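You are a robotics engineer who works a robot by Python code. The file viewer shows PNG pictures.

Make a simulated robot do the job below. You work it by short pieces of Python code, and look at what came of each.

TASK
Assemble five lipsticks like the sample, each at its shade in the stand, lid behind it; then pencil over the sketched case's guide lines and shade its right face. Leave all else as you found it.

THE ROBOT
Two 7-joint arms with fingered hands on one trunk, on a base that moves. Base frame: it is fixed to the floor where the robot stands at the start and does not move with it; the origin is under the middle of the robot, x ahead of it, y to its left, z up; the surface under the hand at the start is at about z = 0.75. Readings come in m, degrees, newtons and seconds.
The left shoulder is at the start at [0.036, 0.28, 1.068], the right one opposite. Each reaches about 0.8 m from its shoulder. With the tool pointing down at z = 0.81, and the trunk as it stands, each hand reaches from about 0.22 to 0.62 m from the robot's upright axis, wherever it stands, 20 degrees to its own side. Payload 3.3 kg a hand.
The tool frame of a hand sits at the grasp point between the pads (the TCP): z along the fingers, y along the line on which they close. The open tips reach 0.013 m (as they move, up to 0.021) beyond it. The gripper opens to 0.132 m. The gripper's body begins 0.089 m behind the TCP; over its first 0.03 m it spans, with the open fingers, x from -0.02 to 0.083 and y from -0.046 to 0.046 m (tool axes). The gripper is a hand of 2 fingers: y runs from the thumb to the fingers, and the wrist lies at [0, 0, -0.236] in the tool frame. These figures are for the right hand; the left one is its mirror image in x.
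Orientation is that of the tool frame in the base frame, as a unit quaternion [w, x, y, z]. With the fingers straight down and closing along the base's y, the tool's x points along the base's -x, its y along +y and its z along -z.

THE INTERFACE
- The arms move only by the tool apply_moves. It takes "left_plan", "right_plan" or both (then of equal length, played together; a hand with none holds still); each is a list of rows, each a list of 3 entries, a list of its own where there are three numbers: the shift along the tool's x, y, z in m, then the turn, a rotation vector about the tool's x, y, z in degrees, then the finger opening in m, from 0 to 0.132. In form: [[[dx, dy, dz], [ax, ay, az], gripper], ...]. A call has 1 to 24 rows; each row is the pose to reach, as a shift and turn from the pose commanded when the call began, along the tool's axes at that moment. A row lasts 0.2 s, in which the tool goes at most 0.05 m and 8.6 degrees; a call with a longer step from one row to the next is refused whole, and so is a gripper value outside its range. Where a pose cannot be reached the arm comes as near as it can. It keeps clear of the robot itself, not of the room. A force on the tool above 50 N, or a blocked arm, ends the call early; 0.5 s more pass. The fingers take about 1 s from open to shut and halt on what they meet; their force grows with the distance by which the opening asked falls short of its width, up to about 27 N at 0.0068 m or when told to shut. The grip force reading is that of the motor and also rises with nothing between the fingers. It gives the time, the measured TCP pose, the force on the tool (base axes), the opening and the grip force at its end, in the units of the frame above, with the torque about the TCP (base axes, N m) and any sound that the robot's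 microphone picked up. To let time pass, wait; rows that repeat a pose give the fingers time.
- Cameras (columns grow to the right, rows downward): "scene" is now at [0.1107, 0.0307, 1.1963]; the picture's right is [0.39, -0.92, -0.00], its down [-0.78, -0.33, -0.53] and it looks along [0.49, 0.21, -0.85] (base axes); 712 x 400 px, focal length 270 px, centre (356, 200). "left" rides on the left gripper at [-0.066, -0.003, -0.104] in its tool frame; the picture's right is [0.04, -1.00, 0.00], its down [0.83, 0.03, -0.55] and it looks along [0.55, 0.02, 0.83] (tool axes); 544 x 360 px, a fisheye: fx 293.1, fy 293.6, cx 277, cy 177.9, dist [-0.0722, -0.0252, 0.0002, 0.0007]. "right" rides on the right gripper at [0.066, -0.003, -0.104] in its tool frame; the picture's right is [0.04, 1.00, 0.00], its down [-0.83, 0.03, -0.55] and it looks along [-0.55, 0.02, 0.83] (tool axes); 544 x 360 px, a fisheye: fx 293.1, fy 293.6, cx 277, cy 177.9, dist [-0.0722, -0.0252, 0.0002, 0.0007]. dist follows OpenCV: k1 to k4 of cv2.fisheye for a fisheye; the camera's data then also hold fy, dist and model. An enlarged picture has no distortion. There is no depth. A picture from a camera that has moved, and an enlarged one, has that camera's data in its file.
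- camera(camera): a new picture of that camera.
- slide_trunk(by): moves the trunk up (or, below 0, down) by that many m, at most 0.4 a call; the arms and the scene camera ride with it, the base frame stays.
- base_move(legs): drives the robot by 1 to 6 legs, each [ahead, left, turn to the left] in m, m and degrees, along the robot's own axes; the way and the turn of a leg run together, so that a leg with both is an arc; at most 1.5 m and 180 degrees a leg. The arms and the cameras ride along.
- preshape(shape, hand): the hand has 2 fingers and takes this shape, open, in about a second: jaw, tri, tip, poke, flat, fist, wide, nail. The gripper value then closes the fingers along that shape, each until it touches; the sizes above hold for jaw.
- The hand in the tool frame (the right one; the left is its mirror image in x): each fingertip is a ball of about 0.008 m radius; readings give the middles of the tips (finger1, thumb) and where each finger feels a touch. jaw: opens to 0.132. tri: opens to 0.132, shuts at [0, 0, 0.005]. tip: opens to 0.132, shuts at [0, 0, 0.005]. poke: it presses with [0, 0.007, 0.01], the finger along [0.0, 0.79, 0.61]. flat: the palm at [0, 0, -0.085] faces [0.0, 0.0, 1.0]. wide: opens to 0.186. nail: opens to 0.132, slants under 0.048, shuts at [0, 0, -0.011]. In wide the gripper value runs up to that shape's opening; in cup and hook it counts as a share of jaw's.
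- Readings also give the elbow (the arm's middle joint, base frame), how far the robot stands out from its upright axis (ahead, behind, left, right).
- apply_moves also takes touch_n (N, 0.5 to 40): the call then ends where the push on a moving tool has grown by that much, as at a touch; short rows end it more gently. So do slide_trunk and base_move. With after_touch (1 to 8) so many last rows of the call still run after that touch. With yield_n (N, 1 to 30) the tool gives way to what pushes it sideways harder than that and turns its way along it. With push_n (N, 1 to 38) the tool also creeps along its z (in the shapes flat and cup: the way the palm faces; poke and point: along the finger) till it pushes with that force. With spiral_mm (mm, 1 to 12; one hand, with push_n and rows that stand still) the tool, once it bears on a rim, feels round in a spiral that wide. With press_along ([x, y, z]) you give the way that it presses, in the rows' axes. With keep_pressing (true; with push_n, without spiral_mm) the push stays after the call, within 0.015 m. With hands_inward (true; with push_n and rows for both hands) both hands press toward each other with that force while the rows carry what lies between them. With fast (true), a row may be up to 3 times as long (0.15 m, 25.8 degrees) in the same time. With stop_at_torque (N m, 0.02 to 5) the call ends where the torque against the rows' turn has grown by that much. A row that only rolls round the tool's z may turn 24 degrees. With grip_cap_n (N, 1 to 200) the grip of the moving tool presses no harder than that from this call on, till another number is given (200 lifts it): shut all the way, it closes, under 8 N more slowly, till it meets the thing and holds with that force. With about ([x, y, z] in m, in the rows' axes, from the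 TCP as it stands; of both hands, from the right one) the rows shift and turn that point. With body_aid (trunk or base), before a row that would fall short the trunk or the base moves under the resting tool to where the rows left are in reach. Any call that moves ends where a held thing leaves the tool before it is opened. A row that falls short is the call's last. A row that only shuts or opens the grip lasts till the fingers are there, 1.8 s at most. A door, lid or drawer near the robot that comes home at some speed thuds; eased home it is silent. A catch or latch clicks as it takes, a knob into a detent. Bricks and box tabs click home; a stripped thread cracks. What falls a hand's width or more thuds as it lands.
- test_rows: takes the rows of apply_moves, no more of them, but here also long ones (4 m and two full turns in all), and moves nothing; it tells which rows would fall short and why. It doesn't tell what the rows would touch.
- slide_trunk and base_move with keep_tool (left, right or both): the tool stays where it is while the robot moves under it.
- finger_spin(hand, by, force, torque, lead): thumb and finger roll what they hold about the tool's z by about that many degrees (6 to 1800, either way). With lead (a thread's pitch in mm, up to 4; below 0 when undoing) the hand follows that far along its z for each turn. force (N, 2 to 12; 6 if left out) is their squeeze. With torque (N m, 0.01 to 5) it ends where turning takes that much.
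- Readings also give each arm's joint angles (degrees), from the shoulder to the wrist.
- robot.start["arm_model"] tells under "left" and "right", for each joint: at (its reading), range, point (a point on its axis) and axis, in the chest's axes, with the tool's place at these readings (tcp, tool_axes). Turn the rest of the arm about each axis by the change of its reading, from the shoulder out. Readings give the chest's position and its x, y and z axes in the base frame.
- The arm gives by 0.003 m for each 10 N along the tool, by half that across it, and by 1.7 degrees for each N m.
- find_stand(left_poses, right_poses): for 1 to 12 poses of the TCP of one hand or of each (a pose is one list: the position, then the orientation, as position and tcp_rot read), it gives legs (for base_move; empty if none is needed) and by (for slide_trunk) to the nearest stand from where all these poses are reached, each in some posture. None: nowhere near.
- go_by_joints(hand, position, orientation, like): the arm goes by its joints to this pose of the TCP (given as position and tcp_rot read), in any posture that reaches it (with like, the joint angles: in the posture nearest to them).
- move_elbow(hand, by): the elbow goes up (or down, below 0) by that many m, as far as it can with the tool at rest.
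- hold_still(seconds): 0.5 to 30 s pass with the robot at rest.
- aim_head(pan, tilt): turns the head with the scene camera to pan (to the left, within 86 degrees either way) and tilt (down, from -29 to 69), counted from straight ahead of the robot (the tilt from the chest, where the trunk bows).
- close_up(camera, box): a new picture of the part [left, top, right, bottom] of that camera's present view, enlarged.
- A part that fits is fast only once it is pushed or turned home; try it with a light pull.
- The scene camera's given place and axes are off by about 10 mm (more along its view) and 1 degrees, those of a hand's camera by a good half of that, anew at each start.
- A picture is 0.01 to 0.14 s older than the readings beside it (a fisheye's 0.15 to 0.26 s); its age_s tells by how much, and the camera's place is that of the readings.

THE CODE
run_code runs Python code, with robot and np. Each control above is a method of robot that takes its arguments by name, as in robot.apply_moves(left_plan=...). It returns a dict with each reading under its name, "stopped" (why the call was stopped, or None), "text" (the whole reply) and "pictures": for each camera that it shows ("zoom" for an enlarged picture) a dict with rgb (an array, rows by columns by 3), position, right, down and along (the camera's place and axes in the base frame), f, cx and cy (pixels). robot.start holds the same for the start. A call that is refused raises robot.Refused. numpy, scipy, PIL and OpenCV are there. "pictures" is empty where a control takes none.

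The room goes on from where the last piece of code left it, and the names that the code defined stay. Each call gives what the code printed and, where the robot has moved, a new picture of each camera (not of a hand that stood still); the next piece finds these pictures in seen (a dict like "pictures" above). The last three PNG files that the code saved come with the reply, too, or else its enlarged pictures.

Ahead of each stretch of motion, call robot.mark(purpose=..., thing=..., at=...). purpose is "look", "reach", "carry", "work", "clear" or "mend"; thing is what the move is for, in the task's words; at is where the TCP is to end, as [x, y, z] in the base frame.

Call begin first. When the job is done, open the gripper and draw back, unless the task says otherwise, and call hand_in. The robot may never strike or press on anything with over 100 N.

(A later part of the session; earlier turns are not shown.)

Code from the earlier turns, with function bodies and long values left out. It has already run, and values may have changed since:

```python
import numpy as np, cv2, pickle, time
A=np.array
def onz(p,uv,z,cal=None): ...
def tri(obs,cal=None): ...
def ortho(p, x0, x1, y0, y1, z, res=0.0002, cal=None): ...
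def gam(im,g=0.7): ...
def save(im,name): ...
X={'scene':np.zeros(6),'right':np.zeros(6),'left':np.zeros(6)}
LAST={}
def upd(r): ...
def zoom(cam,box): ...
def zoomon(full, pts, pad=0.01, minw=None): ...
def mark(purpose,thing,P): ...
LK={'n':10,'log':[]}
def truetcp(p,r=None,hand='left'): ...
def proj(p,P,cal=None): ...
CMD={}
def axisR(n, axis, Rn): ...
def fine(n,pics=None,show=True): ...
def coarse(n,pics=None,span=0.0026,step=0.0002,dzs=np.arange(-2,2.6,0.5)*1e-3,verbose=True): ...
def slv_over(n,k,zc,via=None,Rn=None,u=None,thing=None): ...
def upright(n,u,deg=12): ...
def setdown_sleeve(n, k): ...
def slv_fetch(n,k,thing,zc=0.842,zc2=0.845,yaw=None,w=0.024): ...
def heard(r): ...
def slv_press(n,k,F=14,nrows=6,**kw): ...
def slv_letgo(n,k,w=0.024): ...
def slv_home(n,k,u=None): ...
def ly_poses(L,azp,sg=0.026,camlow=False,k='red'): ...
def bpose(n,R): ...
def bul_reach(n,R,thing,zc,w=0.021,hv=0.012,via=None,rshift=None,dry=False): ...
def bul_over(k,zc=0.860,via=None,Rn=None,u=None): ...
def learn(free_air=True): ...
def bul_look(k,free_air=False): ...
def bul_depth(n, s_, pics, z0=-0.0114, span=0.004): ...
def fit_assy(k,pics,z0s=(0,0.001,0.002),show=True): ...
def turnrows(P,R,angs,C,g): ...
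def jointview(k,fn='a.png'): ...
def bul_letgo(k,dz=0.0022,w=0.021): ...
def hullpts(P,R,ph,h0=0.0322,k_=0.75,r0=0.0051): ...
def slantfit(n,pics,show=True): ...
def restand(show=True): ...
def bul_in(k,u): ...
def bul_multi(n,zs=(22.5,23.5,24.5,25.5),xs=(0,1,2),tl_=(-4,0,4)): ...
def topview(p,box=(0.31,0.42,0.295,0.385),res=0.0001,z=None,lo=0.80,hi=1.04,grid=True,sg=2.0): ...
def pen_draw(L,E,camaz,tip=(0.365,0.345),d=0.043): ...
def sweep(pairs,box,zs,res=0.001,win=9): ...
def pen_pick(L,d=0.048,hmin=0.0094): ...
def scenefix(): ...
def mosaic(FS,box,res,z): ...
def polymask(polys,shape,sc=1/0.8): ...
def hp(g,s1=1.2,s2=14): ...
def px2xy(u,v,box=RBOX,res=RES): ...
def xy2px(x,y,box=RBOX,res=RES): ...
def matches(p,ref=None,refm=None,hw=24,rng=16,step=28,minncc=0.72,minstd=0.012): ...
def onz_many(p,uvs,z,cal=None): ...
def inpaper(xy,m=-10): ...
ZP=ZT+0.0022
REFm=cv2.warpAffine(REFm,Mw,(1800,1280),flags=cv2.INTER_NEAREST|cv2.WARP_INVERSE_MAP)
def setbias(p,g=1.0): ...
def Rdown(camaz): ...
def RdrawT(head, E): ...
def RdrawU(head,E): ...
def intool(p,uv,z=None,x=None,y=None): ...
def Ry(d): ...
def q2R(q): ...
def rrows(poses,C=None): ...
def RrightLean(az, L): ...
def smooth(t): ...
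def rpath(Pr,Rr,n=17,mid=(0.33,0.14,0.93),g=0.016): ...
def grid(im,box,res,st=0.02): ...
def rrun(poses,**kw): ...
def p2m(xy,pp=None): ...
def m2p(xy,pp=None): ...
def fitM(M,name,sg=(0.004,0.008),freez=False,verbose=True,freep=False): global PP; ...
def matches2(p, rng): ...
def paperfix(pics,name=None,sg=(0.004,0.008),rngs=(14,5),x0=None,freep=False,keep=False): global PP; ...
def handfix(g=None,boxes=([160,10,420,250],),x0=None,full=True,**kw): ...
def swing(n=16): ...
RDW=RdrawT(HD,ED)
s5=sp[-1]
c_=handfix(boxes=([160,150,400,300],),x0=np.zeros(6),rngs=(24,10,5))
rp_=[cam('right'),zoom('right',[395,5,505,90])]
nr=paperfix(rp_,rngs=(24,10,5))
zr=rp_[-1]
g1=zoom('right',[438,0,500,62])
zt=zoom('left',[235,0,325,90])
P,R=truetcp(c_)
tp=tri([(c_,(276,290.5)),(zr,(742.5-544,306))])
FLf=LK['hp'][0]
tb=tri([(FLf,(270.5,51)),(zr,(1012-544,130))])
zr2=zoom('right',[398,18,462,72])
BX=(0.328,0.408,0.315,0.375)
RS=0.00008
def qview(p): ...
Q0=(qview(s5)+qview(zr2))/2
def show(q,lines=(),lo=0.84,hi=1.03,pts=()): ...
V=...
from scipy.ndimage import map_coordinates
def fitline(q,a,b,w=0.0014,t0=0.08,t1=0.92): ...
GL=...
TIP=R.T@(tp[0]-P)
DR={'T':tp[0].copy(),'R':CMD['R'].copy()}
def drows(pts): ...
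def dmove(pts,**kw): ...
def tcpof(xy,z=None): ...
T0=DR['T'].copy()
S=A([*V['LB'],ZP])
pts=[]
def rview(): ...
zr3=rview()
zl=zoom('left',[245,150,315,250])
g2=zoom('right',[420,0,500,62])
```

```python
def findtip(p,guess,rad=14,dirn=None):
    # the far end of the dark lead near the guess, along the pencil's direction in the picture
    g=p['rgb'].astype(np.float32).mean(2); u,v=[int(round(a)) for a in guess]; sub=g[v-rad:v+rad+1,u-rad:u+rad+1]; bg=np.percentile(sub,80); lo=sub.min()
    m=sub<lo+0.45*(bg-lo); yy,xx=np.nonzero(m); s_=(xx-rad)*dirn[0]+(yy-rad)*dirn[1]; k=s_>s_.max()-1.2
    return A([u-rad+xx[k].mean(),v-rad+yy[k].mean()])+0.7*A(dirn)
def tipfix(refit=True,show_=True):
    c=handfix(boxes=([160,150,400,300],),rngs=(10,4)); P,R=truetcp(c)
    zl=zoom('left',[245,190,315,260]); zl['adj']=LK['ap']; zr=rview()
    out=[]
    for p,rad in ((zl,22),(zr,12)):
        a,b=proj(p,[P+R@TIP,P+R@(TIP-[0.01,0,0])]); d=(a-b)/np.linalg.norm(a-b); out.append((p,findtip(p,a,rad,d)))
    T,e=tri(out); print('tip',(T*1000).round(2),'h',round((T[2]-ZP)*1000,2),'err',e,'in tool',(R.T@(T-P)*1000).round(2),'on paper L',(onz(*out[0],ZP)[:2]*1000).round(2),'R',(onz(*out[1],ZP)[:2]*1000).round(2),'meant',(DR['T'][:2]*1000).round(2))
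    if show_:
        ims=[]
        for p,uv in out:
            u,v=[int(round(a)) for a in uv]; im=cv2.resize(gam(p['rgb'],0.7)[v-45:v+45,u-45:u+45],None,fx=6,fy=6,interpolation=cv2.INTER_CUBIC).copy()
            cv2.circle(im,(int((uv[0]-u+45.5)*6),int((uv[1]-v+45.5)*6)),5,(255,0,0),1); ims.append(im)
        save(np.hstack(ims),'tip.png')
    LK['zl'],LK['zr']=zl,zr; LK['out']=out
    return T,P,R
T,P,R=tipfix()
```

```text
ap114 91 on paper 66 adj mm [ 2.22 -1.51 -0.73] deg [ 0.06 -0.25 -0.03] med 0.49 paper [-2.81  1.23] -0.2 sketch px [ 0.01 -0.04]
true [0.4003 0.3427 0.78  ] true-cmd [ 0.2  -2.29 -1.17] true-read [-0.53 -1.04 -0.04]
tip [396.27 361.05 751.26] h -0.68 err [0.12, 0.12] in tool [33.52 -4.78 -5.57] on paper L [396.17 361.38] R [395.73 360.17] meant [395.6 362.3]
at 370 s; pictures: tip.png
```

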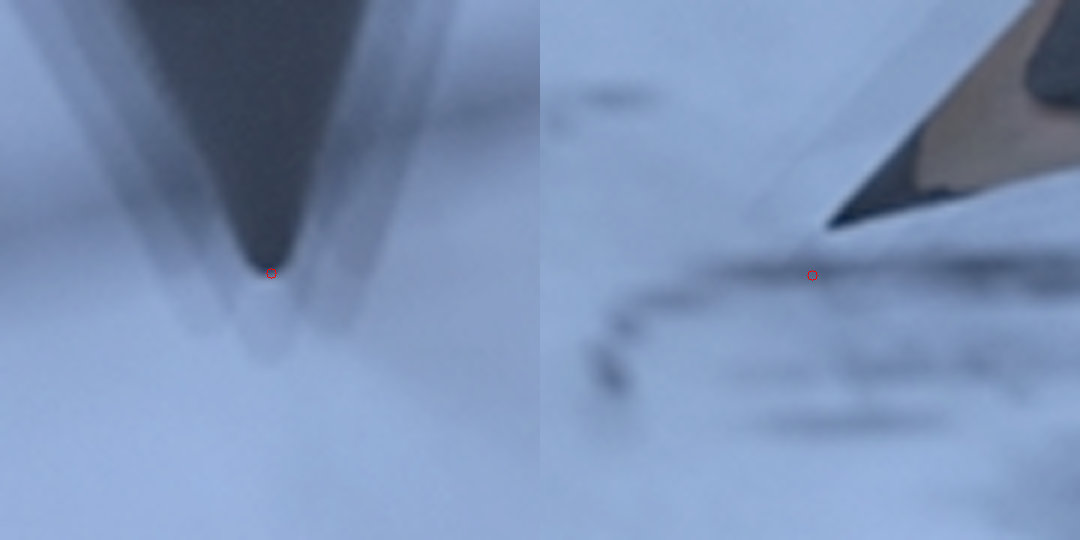

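```python
zr=LK['zr']; uvr=LK['out'][1][1]; u,v=[int(round(a)) for a in uvr]; tipR=A([u-45.5+(828-540)/6,v-45.5+229/6]); print(tipR)
T,e=tri([LK['out'][0],(zr,tipR)]); print((T*1000).round(2),(T[2]-ZP)*1000,e,(R.T@(T-P)*1000).round(2))
TIP=R.T@(T-P)
# templates: from just behind the tip to the wood cone
def mktpl(p,uv,box):
    u,v=[int(round(a)) for a in uv]; x0,y0,x1,y1=box; return (p['rgb'][v+y0:v+y1,u+x0:u+x1].astype(np.float32),uv-A([u+x0,v+y0]))
TPL={'left':mktpl(LK['zl'],LK['out'][0][1],(-32,-120,32,-12)),'right':mktpl(zr,tipR,(4,-42,46,0))}
def findtip(p,guess,rad=40,dirn=None):
    t,off=TPL[p['cam']]; f=lambda im:np.dstack([im.mean(2),3*(im[:,:,0]-im[:,:,2])]).astype(np.float32)
    r=cv2.matchTemplate(f(p['rgb'].astype(np.float32)),f(t),cv2.TM_CCOEFF_NORMED); yy,xx=np.mgrid[:r.shape[0],:r.shape[1]]
    r=np.where((xx+off[0]-guess[0])**2+(yy+off[1]-guess[1])**2<(rad*2)**2,r,-1); j,i=np.unravel_index(np.argmax(r),r.shape)
    sx=(r[j,i+1]-r[j,i-1])/2/(2*r[j,i]-r[j,i+1]-r[j,i-1]); sy_=(r[j+1,i]-r[j-1,i])/2/(2*r[j,i]-r[j+1,i]-r[j-1,i])
    print('  ',p['cam'],'ncc %.2f'%r[j,i],(A([i+sx,j+sy_])+off).round(1),end='')
    return A([i+sx,j+sy_])+off
DR['T']=A([T[0],T[1],T[2]])
T,P,R=tipfix()
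```

```text
[338.5    299.6667]
[396.08 361.64 752.48] 0.5306606011797887 [0.1, 0.1] [32.63 -5.   -6.58]
ap115 86 on paper 66 adj mm [ 2.19 -1.51 -0.72] deg [ 0.06 -0.26 -0.03] med 0.5 paper [-2.81  1.23] -0.2 sketch px [ 0.   -0.07]
true [0.4003 0.3427 0.78  ] true-cmd [ 0.19 -2.29 -1.17] true-read [-0.54 -1.04 -0.03]
   left ncc 1.00 [292.8 390.1]   right ncc 1.00 [338.5 299.7]tip [396.07 361.64 752.48] h 0.53 err [0.1, 0.1] in tool [32.63 -4.99 -6.57] on paper L [396.16 361.38] R [396.49 362.34] meant [396.08 361.64]
at 370 s; pictures: tip.png
```

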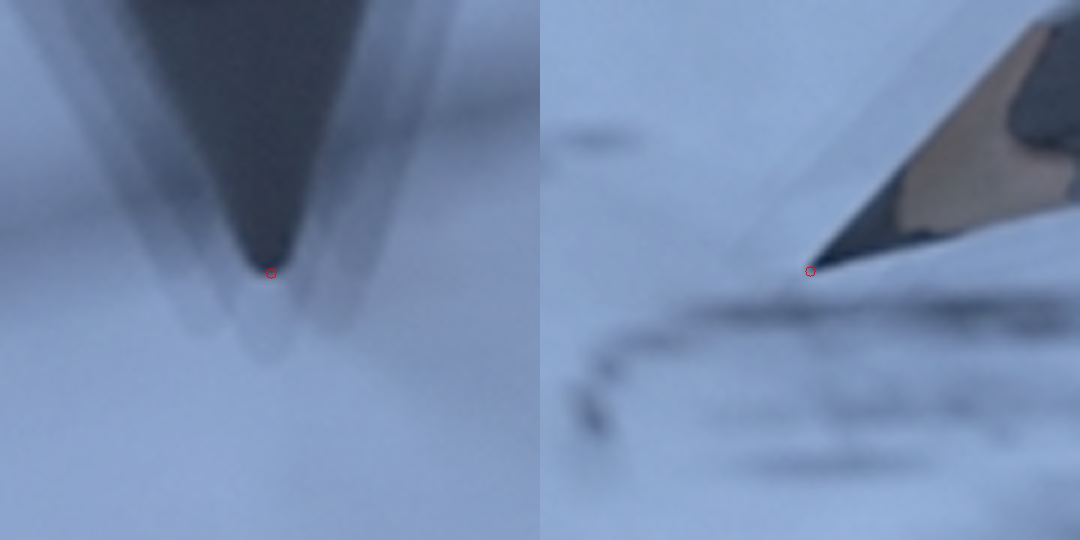

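```python
T0=DR['T'].copy(); pts=[T0+A([-0.0001,0.0002,-0.0005]),T0+A([-0.0002,0.0004,-0.0009])]+[T0+A([-0.0002,0.0004,-0.0012])]*4
r=dmove(pts,touch_n=2.5)
T,P,R=tipfix()
```

```text
t 370.9 pos [0.4008, 0.3448, 0.78] F [0.2, -1.1, 1.7] mean [-0.12, -0.65, 1.33] tq [0.0, 0.0, -0.02] w 0.0 5.0 tips [[0.0003, 0.0036, -0.0112], [-0.0002, -0.0133, -0.0116]] touch [[-0.0003, -0.0019, -0.0046], [0.0002, -0.0062, -0.0065]] | stopped None []
ap116 74 on paper 51 adj mm [ 2.04 -2.11 -1.47] deg [-0.11  0.04  0.05] med 0.45 paper [-2.81  1.23] -0.2 sketch px [-0.04 -0.55]
true [0.4001 0.3427 0.7786] true-cmd [ 0.24 -2.63 -1.37] true-read [-0.69 -2.07 -1.43]
   left ncc 0.97 [292.5 389.6]   right ncc 0.99 [334.1 301.6]tip [395.82 361.87 751.78] h -0.17 err [0.1, 0.1] in tool [32.05 -5.   -7.09] on paper L [395.9  361.88] R [395.54 361.68] meant [395.88 362.04]
at 371 s; pictures: scene, tip.png
```

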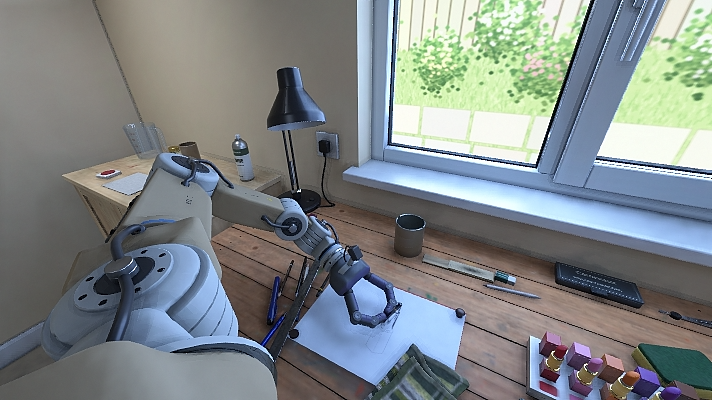

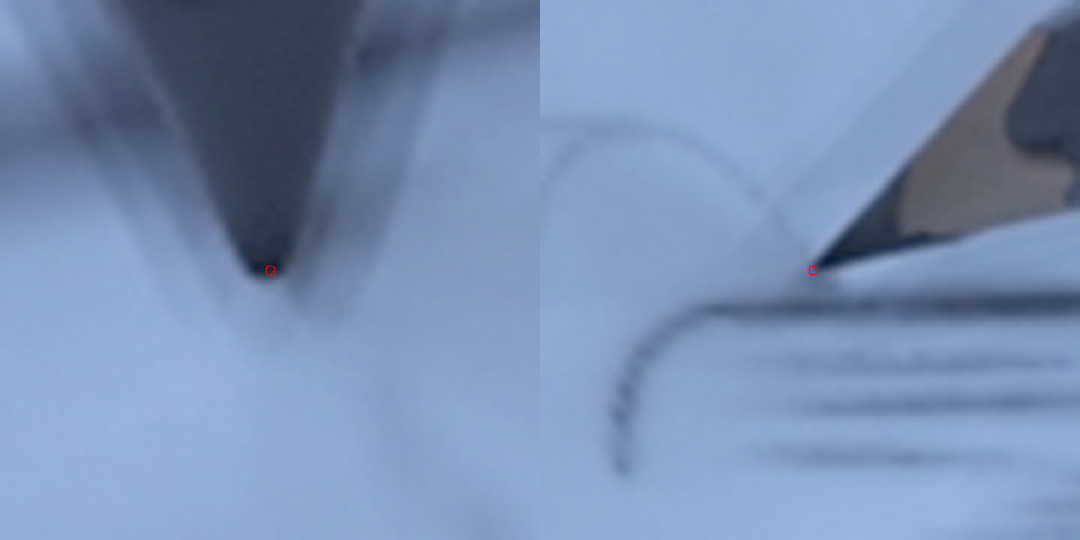

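```python
def rq():
    p=zoom('right',[398,18,462,72]); p['adj']=LK['apr']; return p
def sq():
    p=zoom('scene',[325,295,443,361]); p['adj']=LK['asp']; return p
zr4=rq(); s6=sq()
def qv(p,sg=1.2): return topview(p,box=BX,res=RS,sg=sg)[1]
Q1=qv(zr4); 
save(np.hstack([show(Q1,lo=0.75),show(Q1,GL,lo=0.75)]),'gl.png')
zr5=zoom('right',[395,5,505,90]); save(np.hstack([gam(zr4['rgb'],0.8),gam(zr5['rgb'],0.8)]),'g.png')
save(cv2.resize(gam(s6['rgb'],0.8),None,fx=2,fy=2,interpolation=cv2.INTER_CUBIC),'s5.png')
```

```text
at 371 s; pictures: gl.png, g.png, s5.png
```

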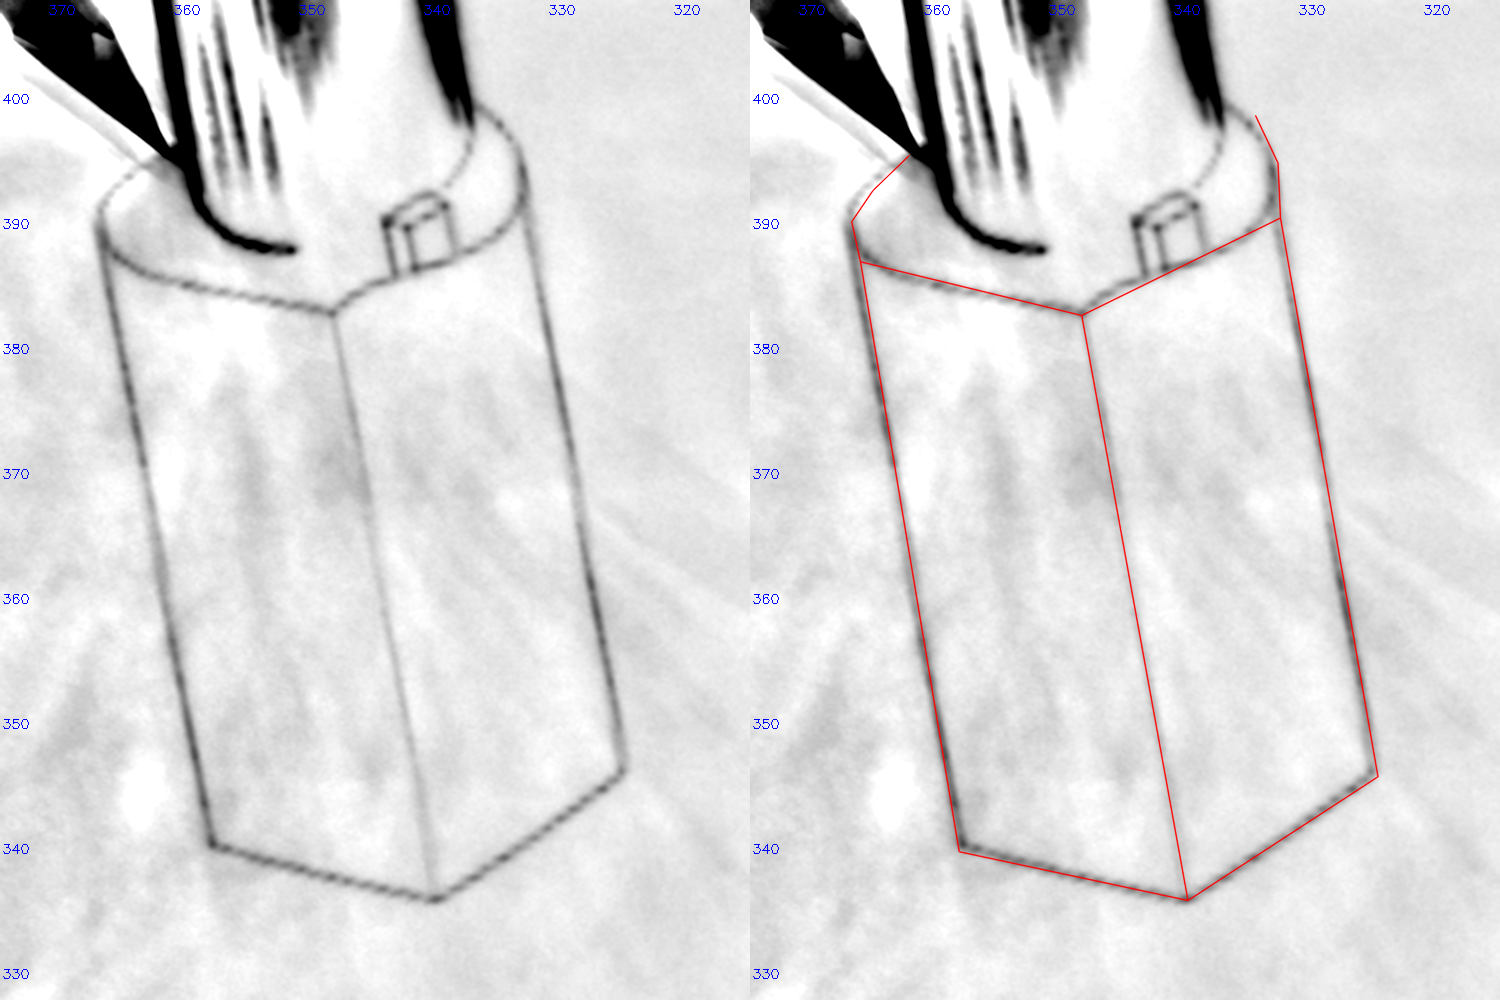

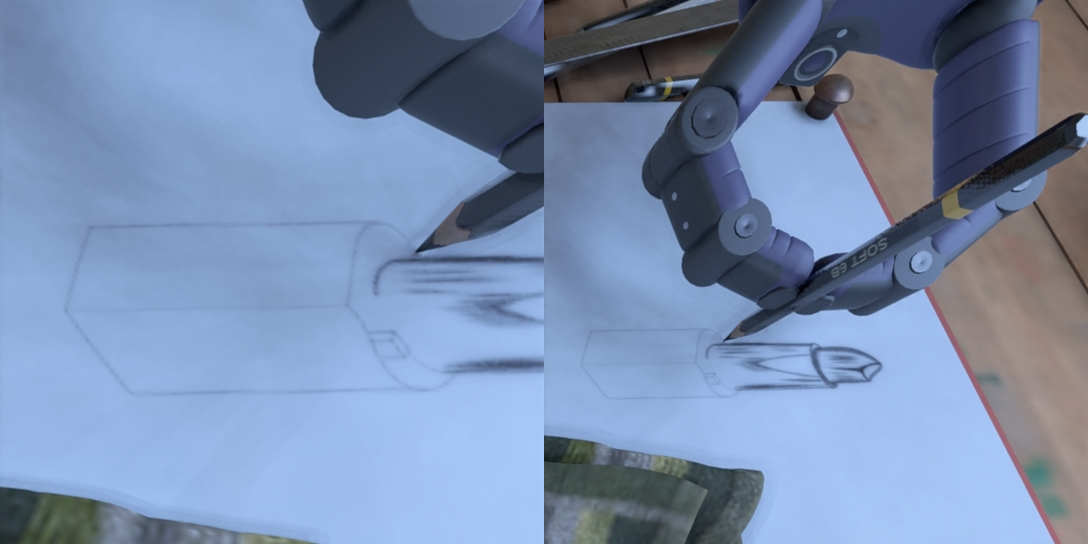

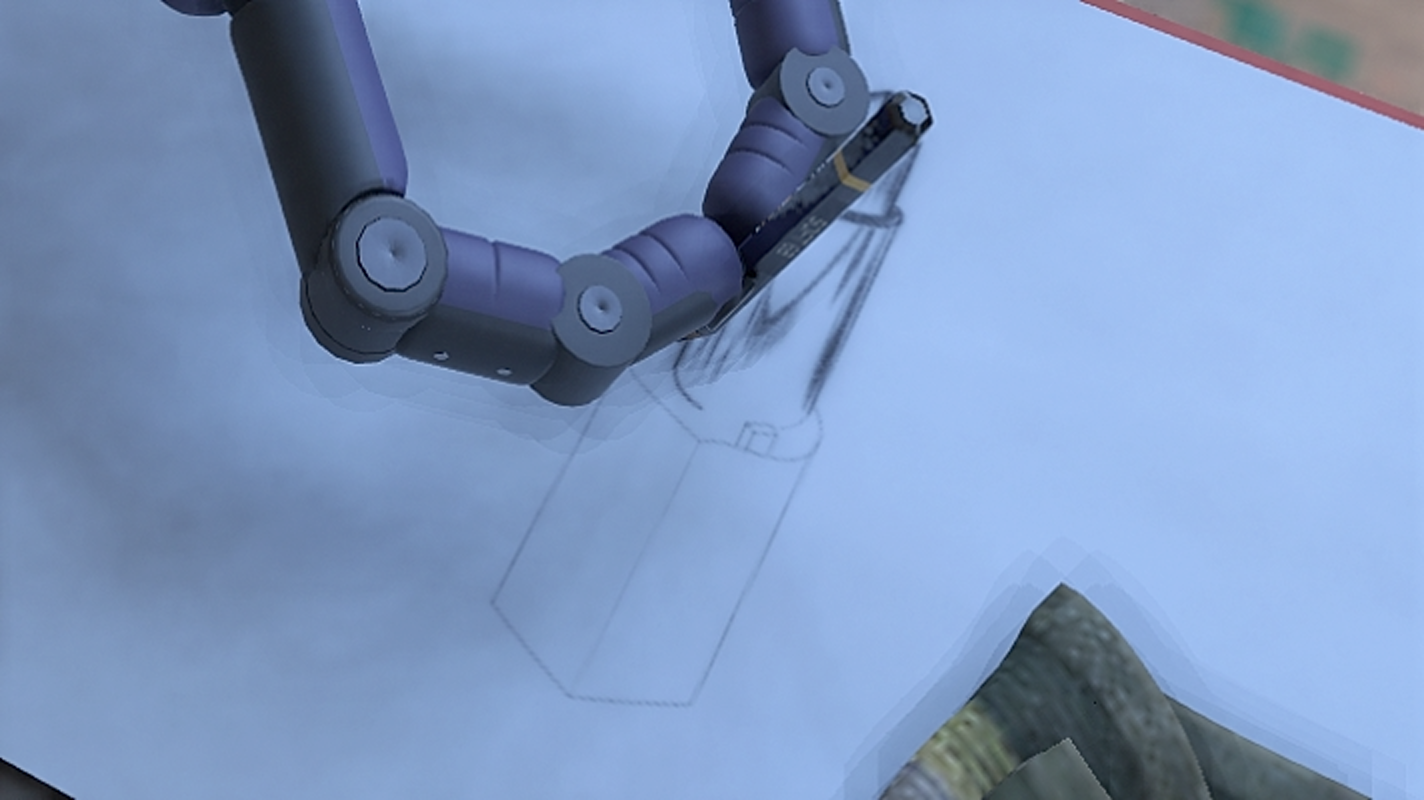

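```python
mm=lambda L:[A(p,float)/1000 for p in L]
G_backL=mm([(395.8,362.2),(394.2,364.2),(392.4,366.0),(390.6,367.0),(389.2,366.9)])
JL=G_backL[-1]; BL,BM,BR,JR,TM=mm([(340.4,358.05),(336.0,340.1),(346.4,325.0),(392.4,332.95),(382.95,348.45)])
G_backR=[JR]+mm([(394.8,333.15),(397.2,334.0),(398.8,335.4),(399.6,336.8)])
G_arc=mm([(398,337.25),(396.2,337.4),(394.4,338.2),(392.7,339.8)])
G_notch=mm([(392.0,341.8),(390.4,344.2),(386.0,343.3),(386.6,341.8),(389.7,342.4),(391.5,339.2),(387.6,338.4)])
G_rimR=[TM]+mm([(384.2,346.8),(385.2,345.2),(385.9,343.3),(386.5,341.8),(387.5,338.4),(388.7,335.8),(390.1,334.2)])+[JR]
G_rimL=[JL]+mm([(387.8,366.05),(386.6,364.6),(385.75,362.6),(384.9,359),(383.8,353.4)])+[TM]
GL=[G_backL+[BL,BM,BR]+G_backR+G_arc+G_notch,G_rimR,G_rimL,[TM,BM]]
Qg=Q1.copy(); zr_guides=zr4
cm=np.zeros_like(REFm); cv2.fillPoly(cm,[A([xy2px(*m2p(p)) for p in mm([(401,371),(336,362),(332,340),(343,321),(402,329)])]).astype(np.int32)],1); REFx=(1-cm).astype(np.uint8)
PV=[float(v) for v in DR['R'].T@A([0,0,-1.])]
def along(pl,step):
    pl=A(pl); sl=np.r_[0,np.cumsum(np.linalg.norm(np.diff(pl,axis=0),axis=1))]; n=max(1,int(np.ceil(sl[-1]/step-1e-6)))
    return [A([np.interp(s_,sl,pl[:,0]),np.interp(s_,sl,pl[:,1])]) for s_ in np.linspace(0,sl[-1],n+1)[1:]]
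def draw(xys,f=1.5,**kw):
    return dmove([A([p[0],p[1],DR['T'][2]]) for p in xys],push_n=f,press_along=PV,keep_pressing=True,**kw)
DR['T']=A([0.39575,0.3618,ZP])
mark('work','guide lines',tcpof(JL))
r=draw([DR['T'][:2]]+along([DR['T'][:2]]+G_backL[1:],0.0018)+[JL])
T,P,R=tipfix(show_=False)
Q1=qv(rq()); save(np.hstack([show(Q1,lo=0.5),show(Q1,GL,lo=0.5)]),'gl.png')
zr5=zoom('right',[395,5,505,90]); save(np.hstack([gam(LK['zl']['rgb'],0.8),gam(zr5['rgb'],0.8)]),'g.png')
```

```text
t 372.6 pos [0.3943, 0.3498, 0.7783] F [-0.4, 0.1, 1.4] mean None tq [0.03, 0.03, 0.0] w 0.0 5.1 tips [[0.0003, 0.0036, -0.0112], [-0.0002, -0.0133, -0.0116]] touch [[-0.0014, -0.0016, -0.0048], [-0.0021, -0.007, -0.0066]] | stopped None []
ap117 58 on paper 32 adj mm [ 2.43 -1.71 -0.93] deg [ 0.1  -0.23  0.  ] med 0.42 paper [-2.81  1.23] -0.2 sketch px [-0.42 -1.47]
true [0.3939 0.3486 0.7785] true-cmd [ 0.61 -1.9  -1.39] true-read [-0.37 -1.24  0.25]
   left ncc 0.98 [280.2 389.2]   right ncc 0.98 [305.6 278.6]tip [390.46 367.62 751.53] h -0.41 err [0.14, 0.14] in tool [32.25 -4.3  -6.86] on paper L [390.57 367.71] R [389.93 367.12] meant [389.2 366.9]
at 373 s; pictures: scene, left, gl.png, g.png
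```

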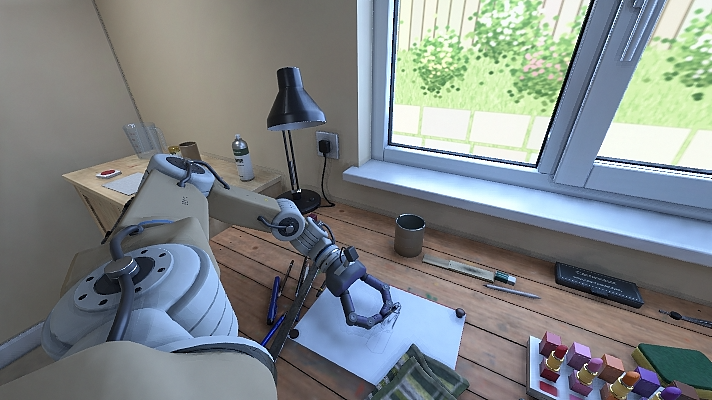

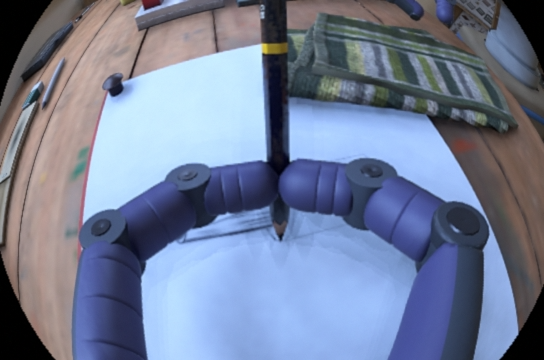

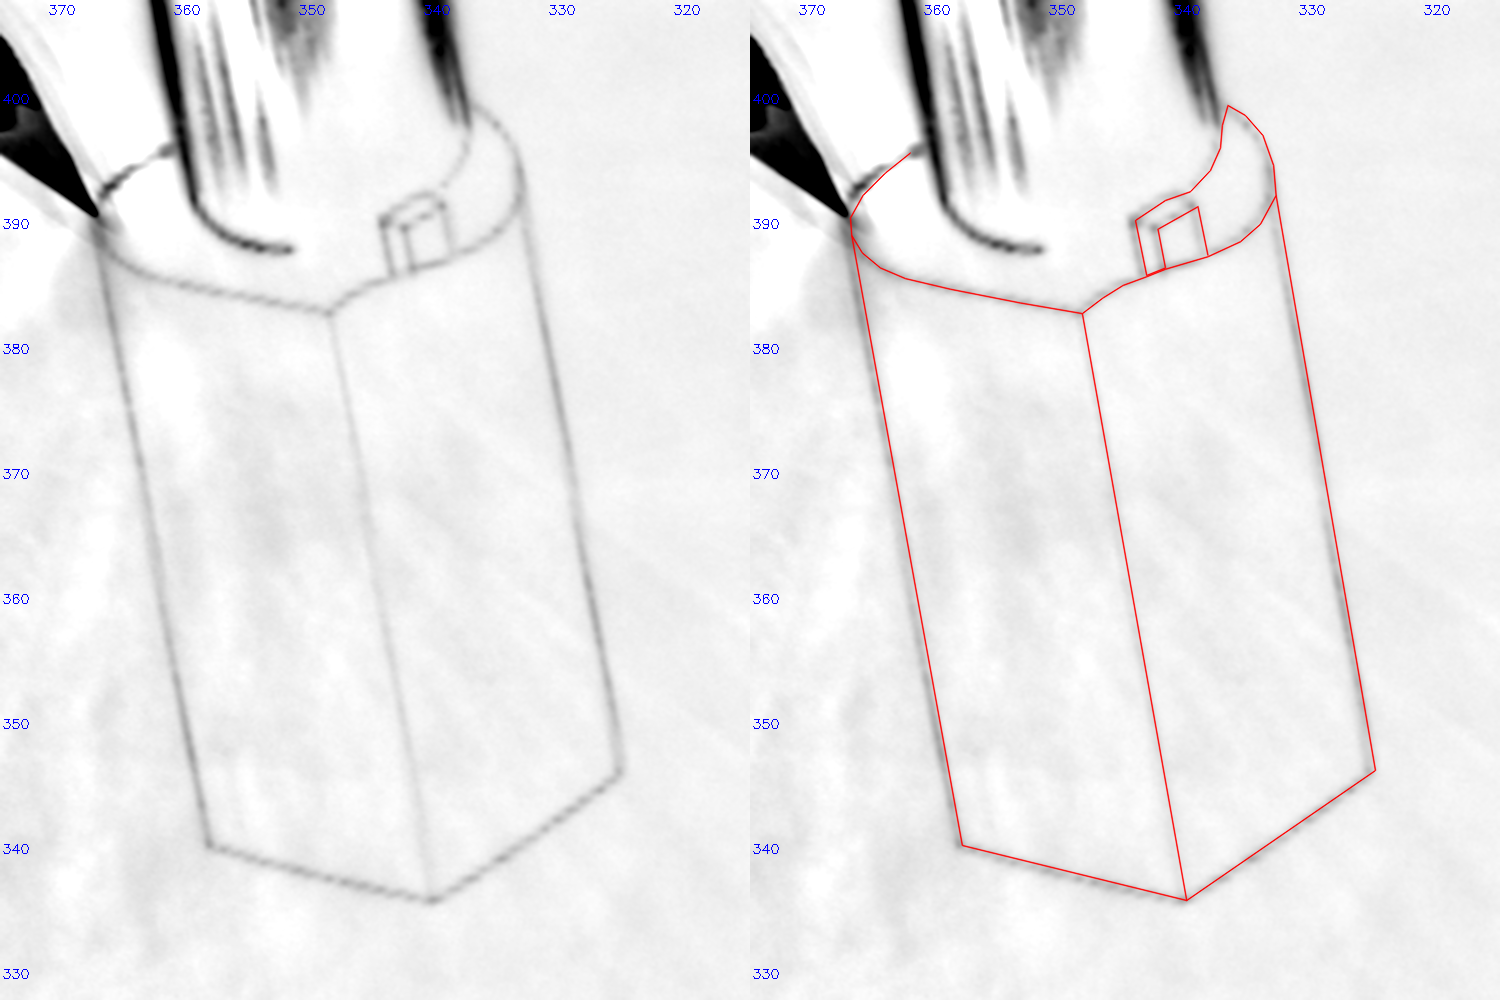

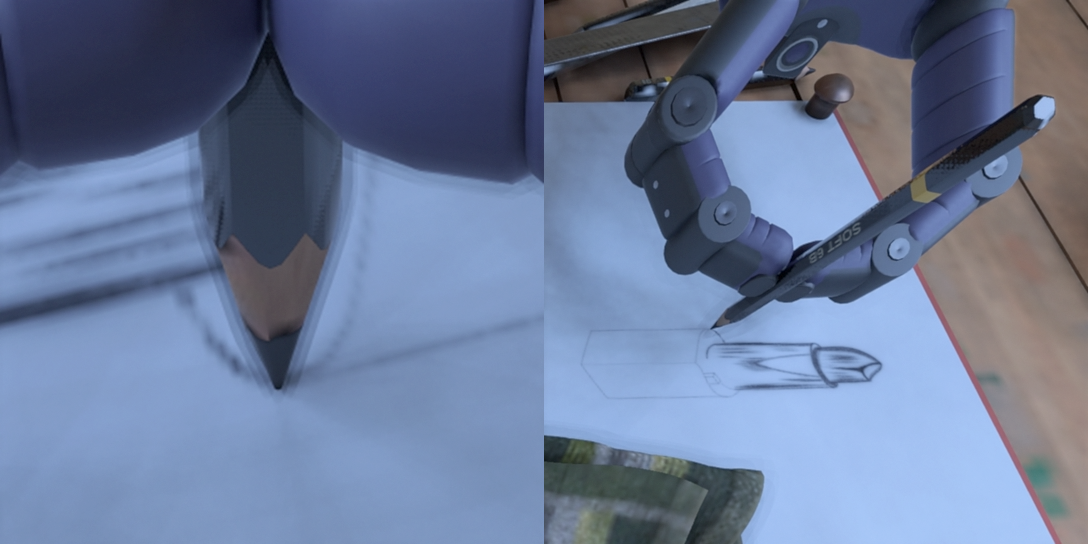

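```python
def bandc(p):
    im=p['rgb'].astype(np.float32); s_=(im[:,:,0]+im[:,:,1])/2-im[:,:,2]; s_=cv2.GaussianBlur(s_,(0,0),1)
    m=(s_>18)&(im[:,:,1]>0.72*im[:,:,0])
    return m
def seat(P,R,show_=False):
    a=zoom('left',[245,25,305,85]); a['adj']=LK['ap']; Bq=P+R@A([-0.043,-0.005,-0.004])
    full=dict(LK['rfull']); b=zoomon(full,[Bq],0.012,minw=[40,40]); b['adj']=LK['apr']; out=[]
    for p in (a,b):
        m=bandc(p); n,lab,st,ce=cv2.connectedComponentsWithStats(m.astype(np.uint8)); g=proj(p,Bq)[0]
        k=1+np.argmin([np.linalg.norm(ce[i]-g)+(1000 if st[i,4]<150 else 0) for i in range(1,n)]); out.append((p,ce[k]))
    B,e=tri(out); Bt=R.T@(B-P); print('band in tool',(Bt*1000).round(2),e,'left px',out[0][1].round(1))
    if show_:
        ims=[]
        for p,uv in out: im=gam(p['rgb'],0.7).copy(); cv2.circle(im,(int(uv[0]),int(uv[1])),4,(255,0,0),1); ims.append(im)
        save(np.hstack(ims),'band.png')
    return Bt
LK['rfull']=rp_[0]
Bt=seat(P,R,True); Tt=R.T@(T-P); print('axis at grip',((Tt+(Bt-Tt)*Tt[0]/(Tt[0]-Bt[0]))*1000).round(2),np.linalg.norm(Bt-Tt))
# the same for the earlier hover picture
P_,R_=truetcp(zt); m=bandc(zt); print(np.argwhere(m).mean(0)[::-1], intool(zt,np.argwhere(m).mean(0)[::-1],z=-0.004)*1000)
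g3=zoom('right',[440,8,475,42]); g3['adj']=nr; save(np.hstack([gam(g3['rgb'],0.55),gam(g1['rgb'],0.55)]),'g.png')
```

```text
band in tool [-43.44  -5.85  -3.59] [0.68, 0.68] left px [270.5 232.7]
axis at grip [ 0.   -4.96 -5.47] 0.07577361361257634
[224.3296 335.5424] [-43.4171  -4.0472  -4.    ]
at 373 s; pictures: band.png, g.png
```

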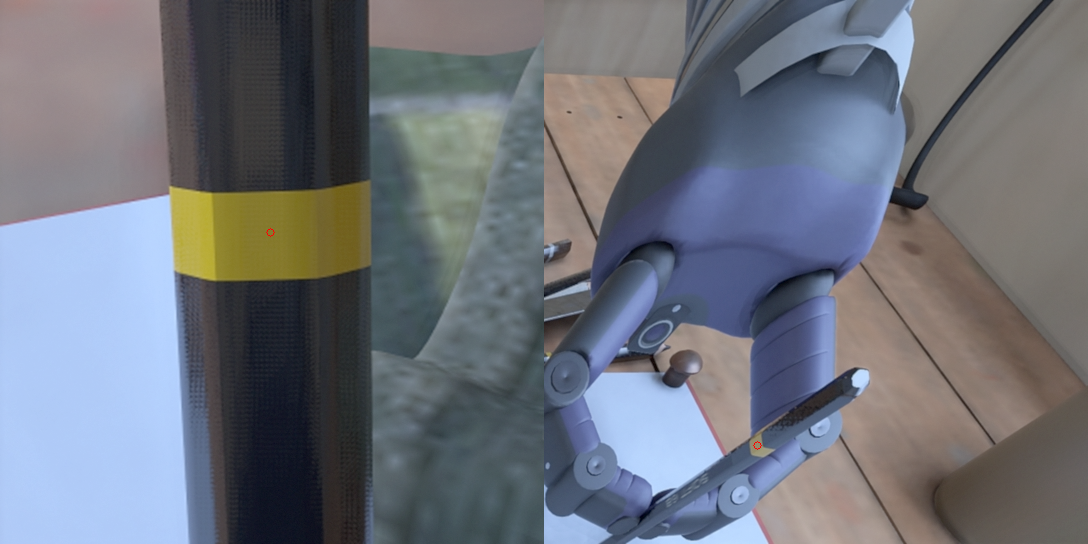

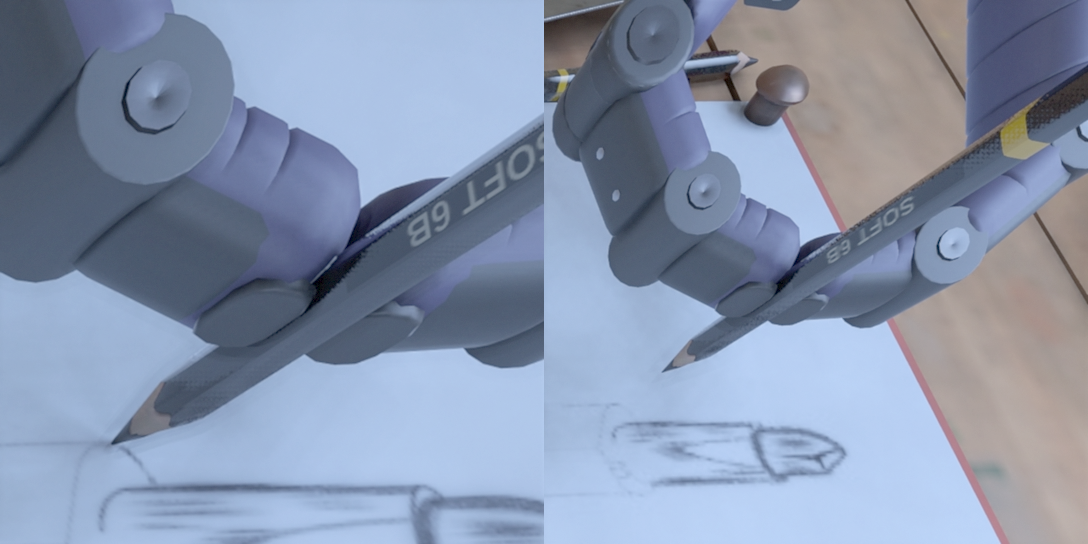

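```python
BXA=(0.40,0.47,0.325,0.375)
def sleeve(p): return hp(ortho(p,*BXA,ZP,0.0001).astype(np.float32).mean(2),1.0,25)
zs0=zoom('right',[398,18,462,72]) ; 
def rpic():
    p=zoom('right',[398,18,462,72]); p['adj']=LK['apr']; return p
def gview(p=None,verbose=True):
    # top view of the case from the right camera, shifted onto the first sharp picture by the sleeve's strokes
    p=rpic() if p is None else p; bx=(0.399,0.425,0.333,0.357)
    a=hp(ortho(zr_guides,*bx,ZP,0.00008).astype(np.float32).mean(2),1.5,30); bx2=(bx[0]-0.003,bx[1]+0.003,bx[2]-0.003,bx[3]+0.003); b=hp(ortho(p,*bx2,ZP,0.00008).astype(np.float32).mean(2),1.5,30)
    r=cv2.matchTemplate(b,a,cv2.TM_CCOEFF_NORMED); j,i=np.unravel_index(np.argmax(r),r.shape); sh=A([-(j*0.00008-0.003),-(i*0.00008-0.003)])
    if r[j,i]<0.8: sh=LK.get('sh',np.zeros(2))
    LK['sh']=sh; LK['gp']=p
    if verbose: print('picture shift mm',(sh*1000).round(2),'ncc %.2f'%r[j,i])
    im=ortho(p,BX[0]+sh[0],BX[1]+sh[0],BX[2]+sh[1],BX[3]+sh[1],ZP,RS).astype(np.float32).mean(2)[:1000,:750]
    sm=cv2.resize(im,None,fx=0.125,fy=0.125,interpolation=cv2.INTER_AREA); bg=cv2.GaussianBlur(cv2.morphologyEx(sm,cv2.MORPH_CLOSE,np.ones((LK.get('k',9),)*2,np.uint8)),(0,0),2)
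    return cv2.GaussianBlur(im,(0,0),0.8)/cv2.resize(bg,(im.shape[1],im.shape[0]))
def unit(v): return A(v)/np.linalg.norm(v)
end=BL+unit(BL-JL)*0.0009
mark('work','guide lines',tcpof(BL))
r=draw(along([JL,JL+unit(BL-JL)*0.003],0.0015)+along([JL+unit(BL-JL)*0.003,end],0.003)+[end],f=2.5)
T,P,R=tipfix(show_=False); Bt=seat(P,R)
Q1=gview(); save(np.hstack([show(Q1,lo=0.4),show(Q1,GL,lo=0.4)]),'gl.png')
zr5=zoom('right',[385,5,495,90]); save(np.hstack([gam(LK['zl']['rgb'],0.8),gam(zr5['rgb'],0.8)]),'g.png')
```

```text
t 376.7 pos [0.3458, 0.3407, 0.7721] F [0.3, 0.1, 1.7] mean None tq [0.05, 0.0, 0.01] w 0.0 5.1 tips [[0.0003, 0.0036, -0.0112], [0.0006, -0.0131, -0.0113]] touch [[-0.0008, -0.0011, -0.006], [-0.0018, -0.0077, -0.006]] | stopped None []
ap118 46 on paper 21 adj mm [ 1.53 -2.36  0.71] deg [ 0.23 -0.25  0.08] med 0.39 paper [-2.81  1.23] -0.2 sketch px [-0.1   0.17]
true [0.3442 0.3393 0.773 ] true-cmd [ 0.59 -2.19 -6.96] true-read [-1.58 -1.44  0.87]
   left ncc 0.61 [251.3 396.6]   right ncc 0.60 [ 37.  294.1]tip [339.17 360.05 746.28] h -5.66 err [3.54, 3.54] in tool [32.63 -5.88 -8.42] on paper L [342.35 360.91] R [332.49 353.68] meant [339.51 357.89]
Traceback (most recent call last):
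  File "code223", line 21, in <module>
    T,P,R=tipfix(show_=False); Bt=seat(P,R)
                                  ~~~~^^^^^
  File "code222", line 10, in seat
    k=1+np.argmin([np.linalg.norm(ce[i]-g)+(1000 if st[i,4]<150 else 0) for i in range(1,n)]); out.append((p,ce[k]))
        ~~~~~~~~~^^^^^^^^^^^^^^^^^^^^^^^^^^^^^^^^^^^^^^^^^^^^^^^^^^^^^^^^^^^^^^^^^^^^^^^^^^^^
ValueError: attempt to get argmin of an empty sequence
at 377 s; pictures: scene, left, 1809_zoom.png, 1810_zoom.png, 1811_zoom.png
```

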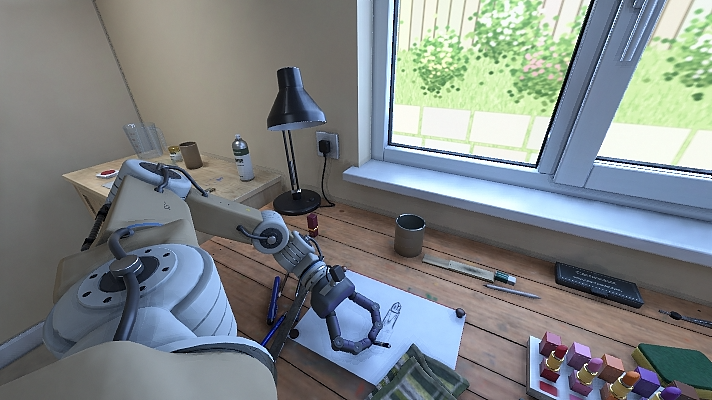

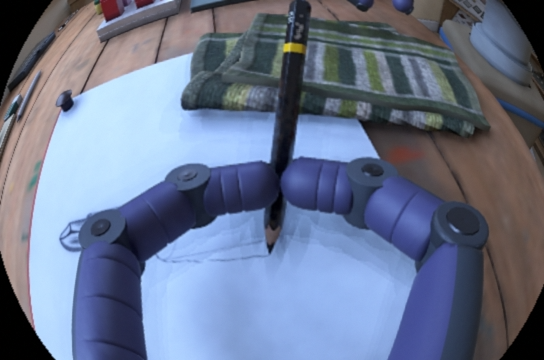

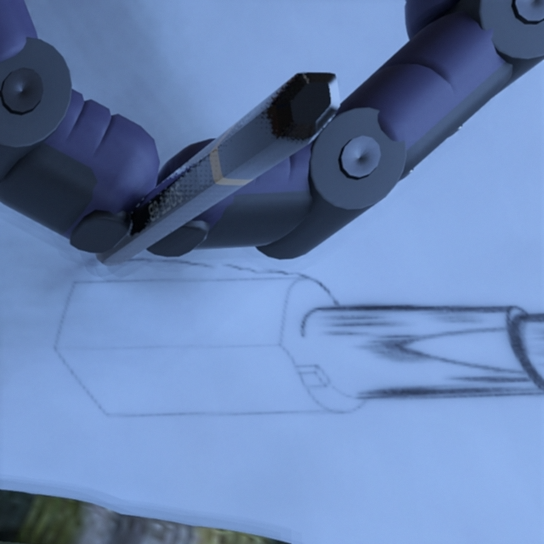

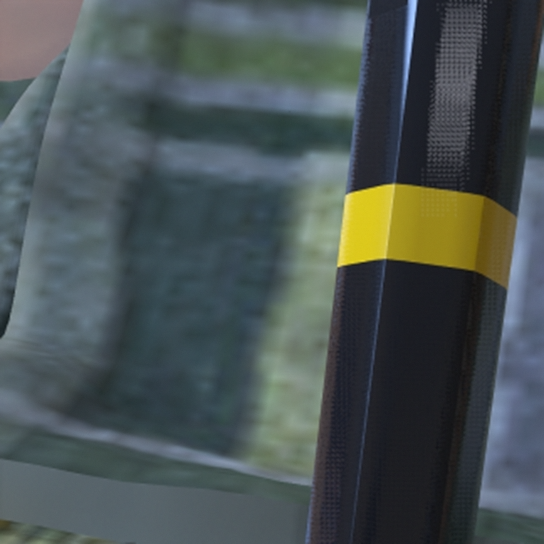

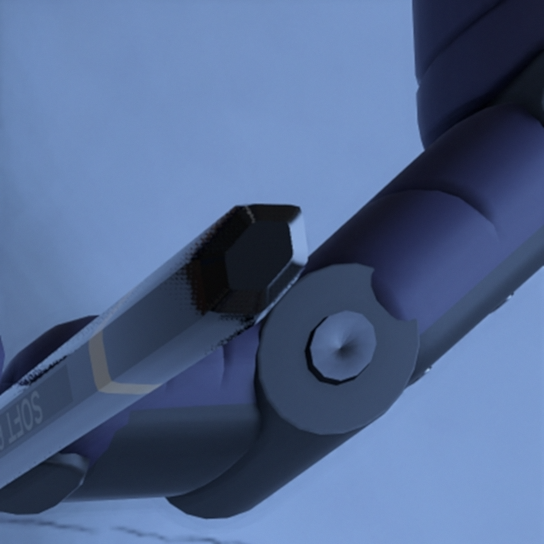

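```python
T0=DR['T'].copy()
mark('mend','pencil',A(LAST['left_position'])+[0,0,0.009])
r=dmove([T0+A([0,0,h_]) for h_ in (0.003,0.007,0.009,0.009,0.009)])
Q1=gview(); save(np.hstack([show(Q1,lo=0.4),show(Q1,GL,lo=0.4)]),'gl.png')
c_=handfix(boxes=([160,150,400,300],),rngs=(10,4))
zl=zoom('left',[235,150,325,270]); zl['adj']=LK['ap']; zb=zoom('left',[245,0,345,100]); zb['adj']=LK['ap']
zr5=zoom('right',[385,5,465,80]); zr5['adj']=LK['apr']; save(np.hstack([gam(zl['rgb'],0.7),gam(zb['rgb'],0.7),gam(zr5['rgb'],0.7)]),'g.png')
s6=sq(); save(cv2.resize(gam(s6['rgb'],0.8),None,fx=2,fy=2,interpolation=cv2.INTER_CUBIC),'s5.png')
```

```text
t 377.7 pos [0.3447, 0.3411, 0.7809] F [-0.1, -0.4, 0.5] mean [-0.49, 0.32, -0.06] tq [0.02, 0.01, 0.02] w 0.0 4.6 tips [[0.0003, 0.0036, -0.0112], [0.0006, -0.0131, -0.0113]] touch [[-0.0001, -0.0021, -0.0044], [-0.0006, -0.0074, -0.0065]] | stopped None []
picture shift mm [-0.04 -0.04] ncc 1.00
ap119 33 on paper 9 adj mm [ 1.34 -2.43 -1.06] deg [ 0.27 -0.41  0.1 ] med 0.32 paper [-2.81  1.23] -0.2 sketch px [-0.26 -0.14]
true [0.344  0.3385 0.7806] true-cmd [ 0.36 -2.98 -8.3 ] true-read [-0.71 -2.64 -0.26]
at 378 s; pictures: scene, left, gl.png, g.png, s5.png
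```

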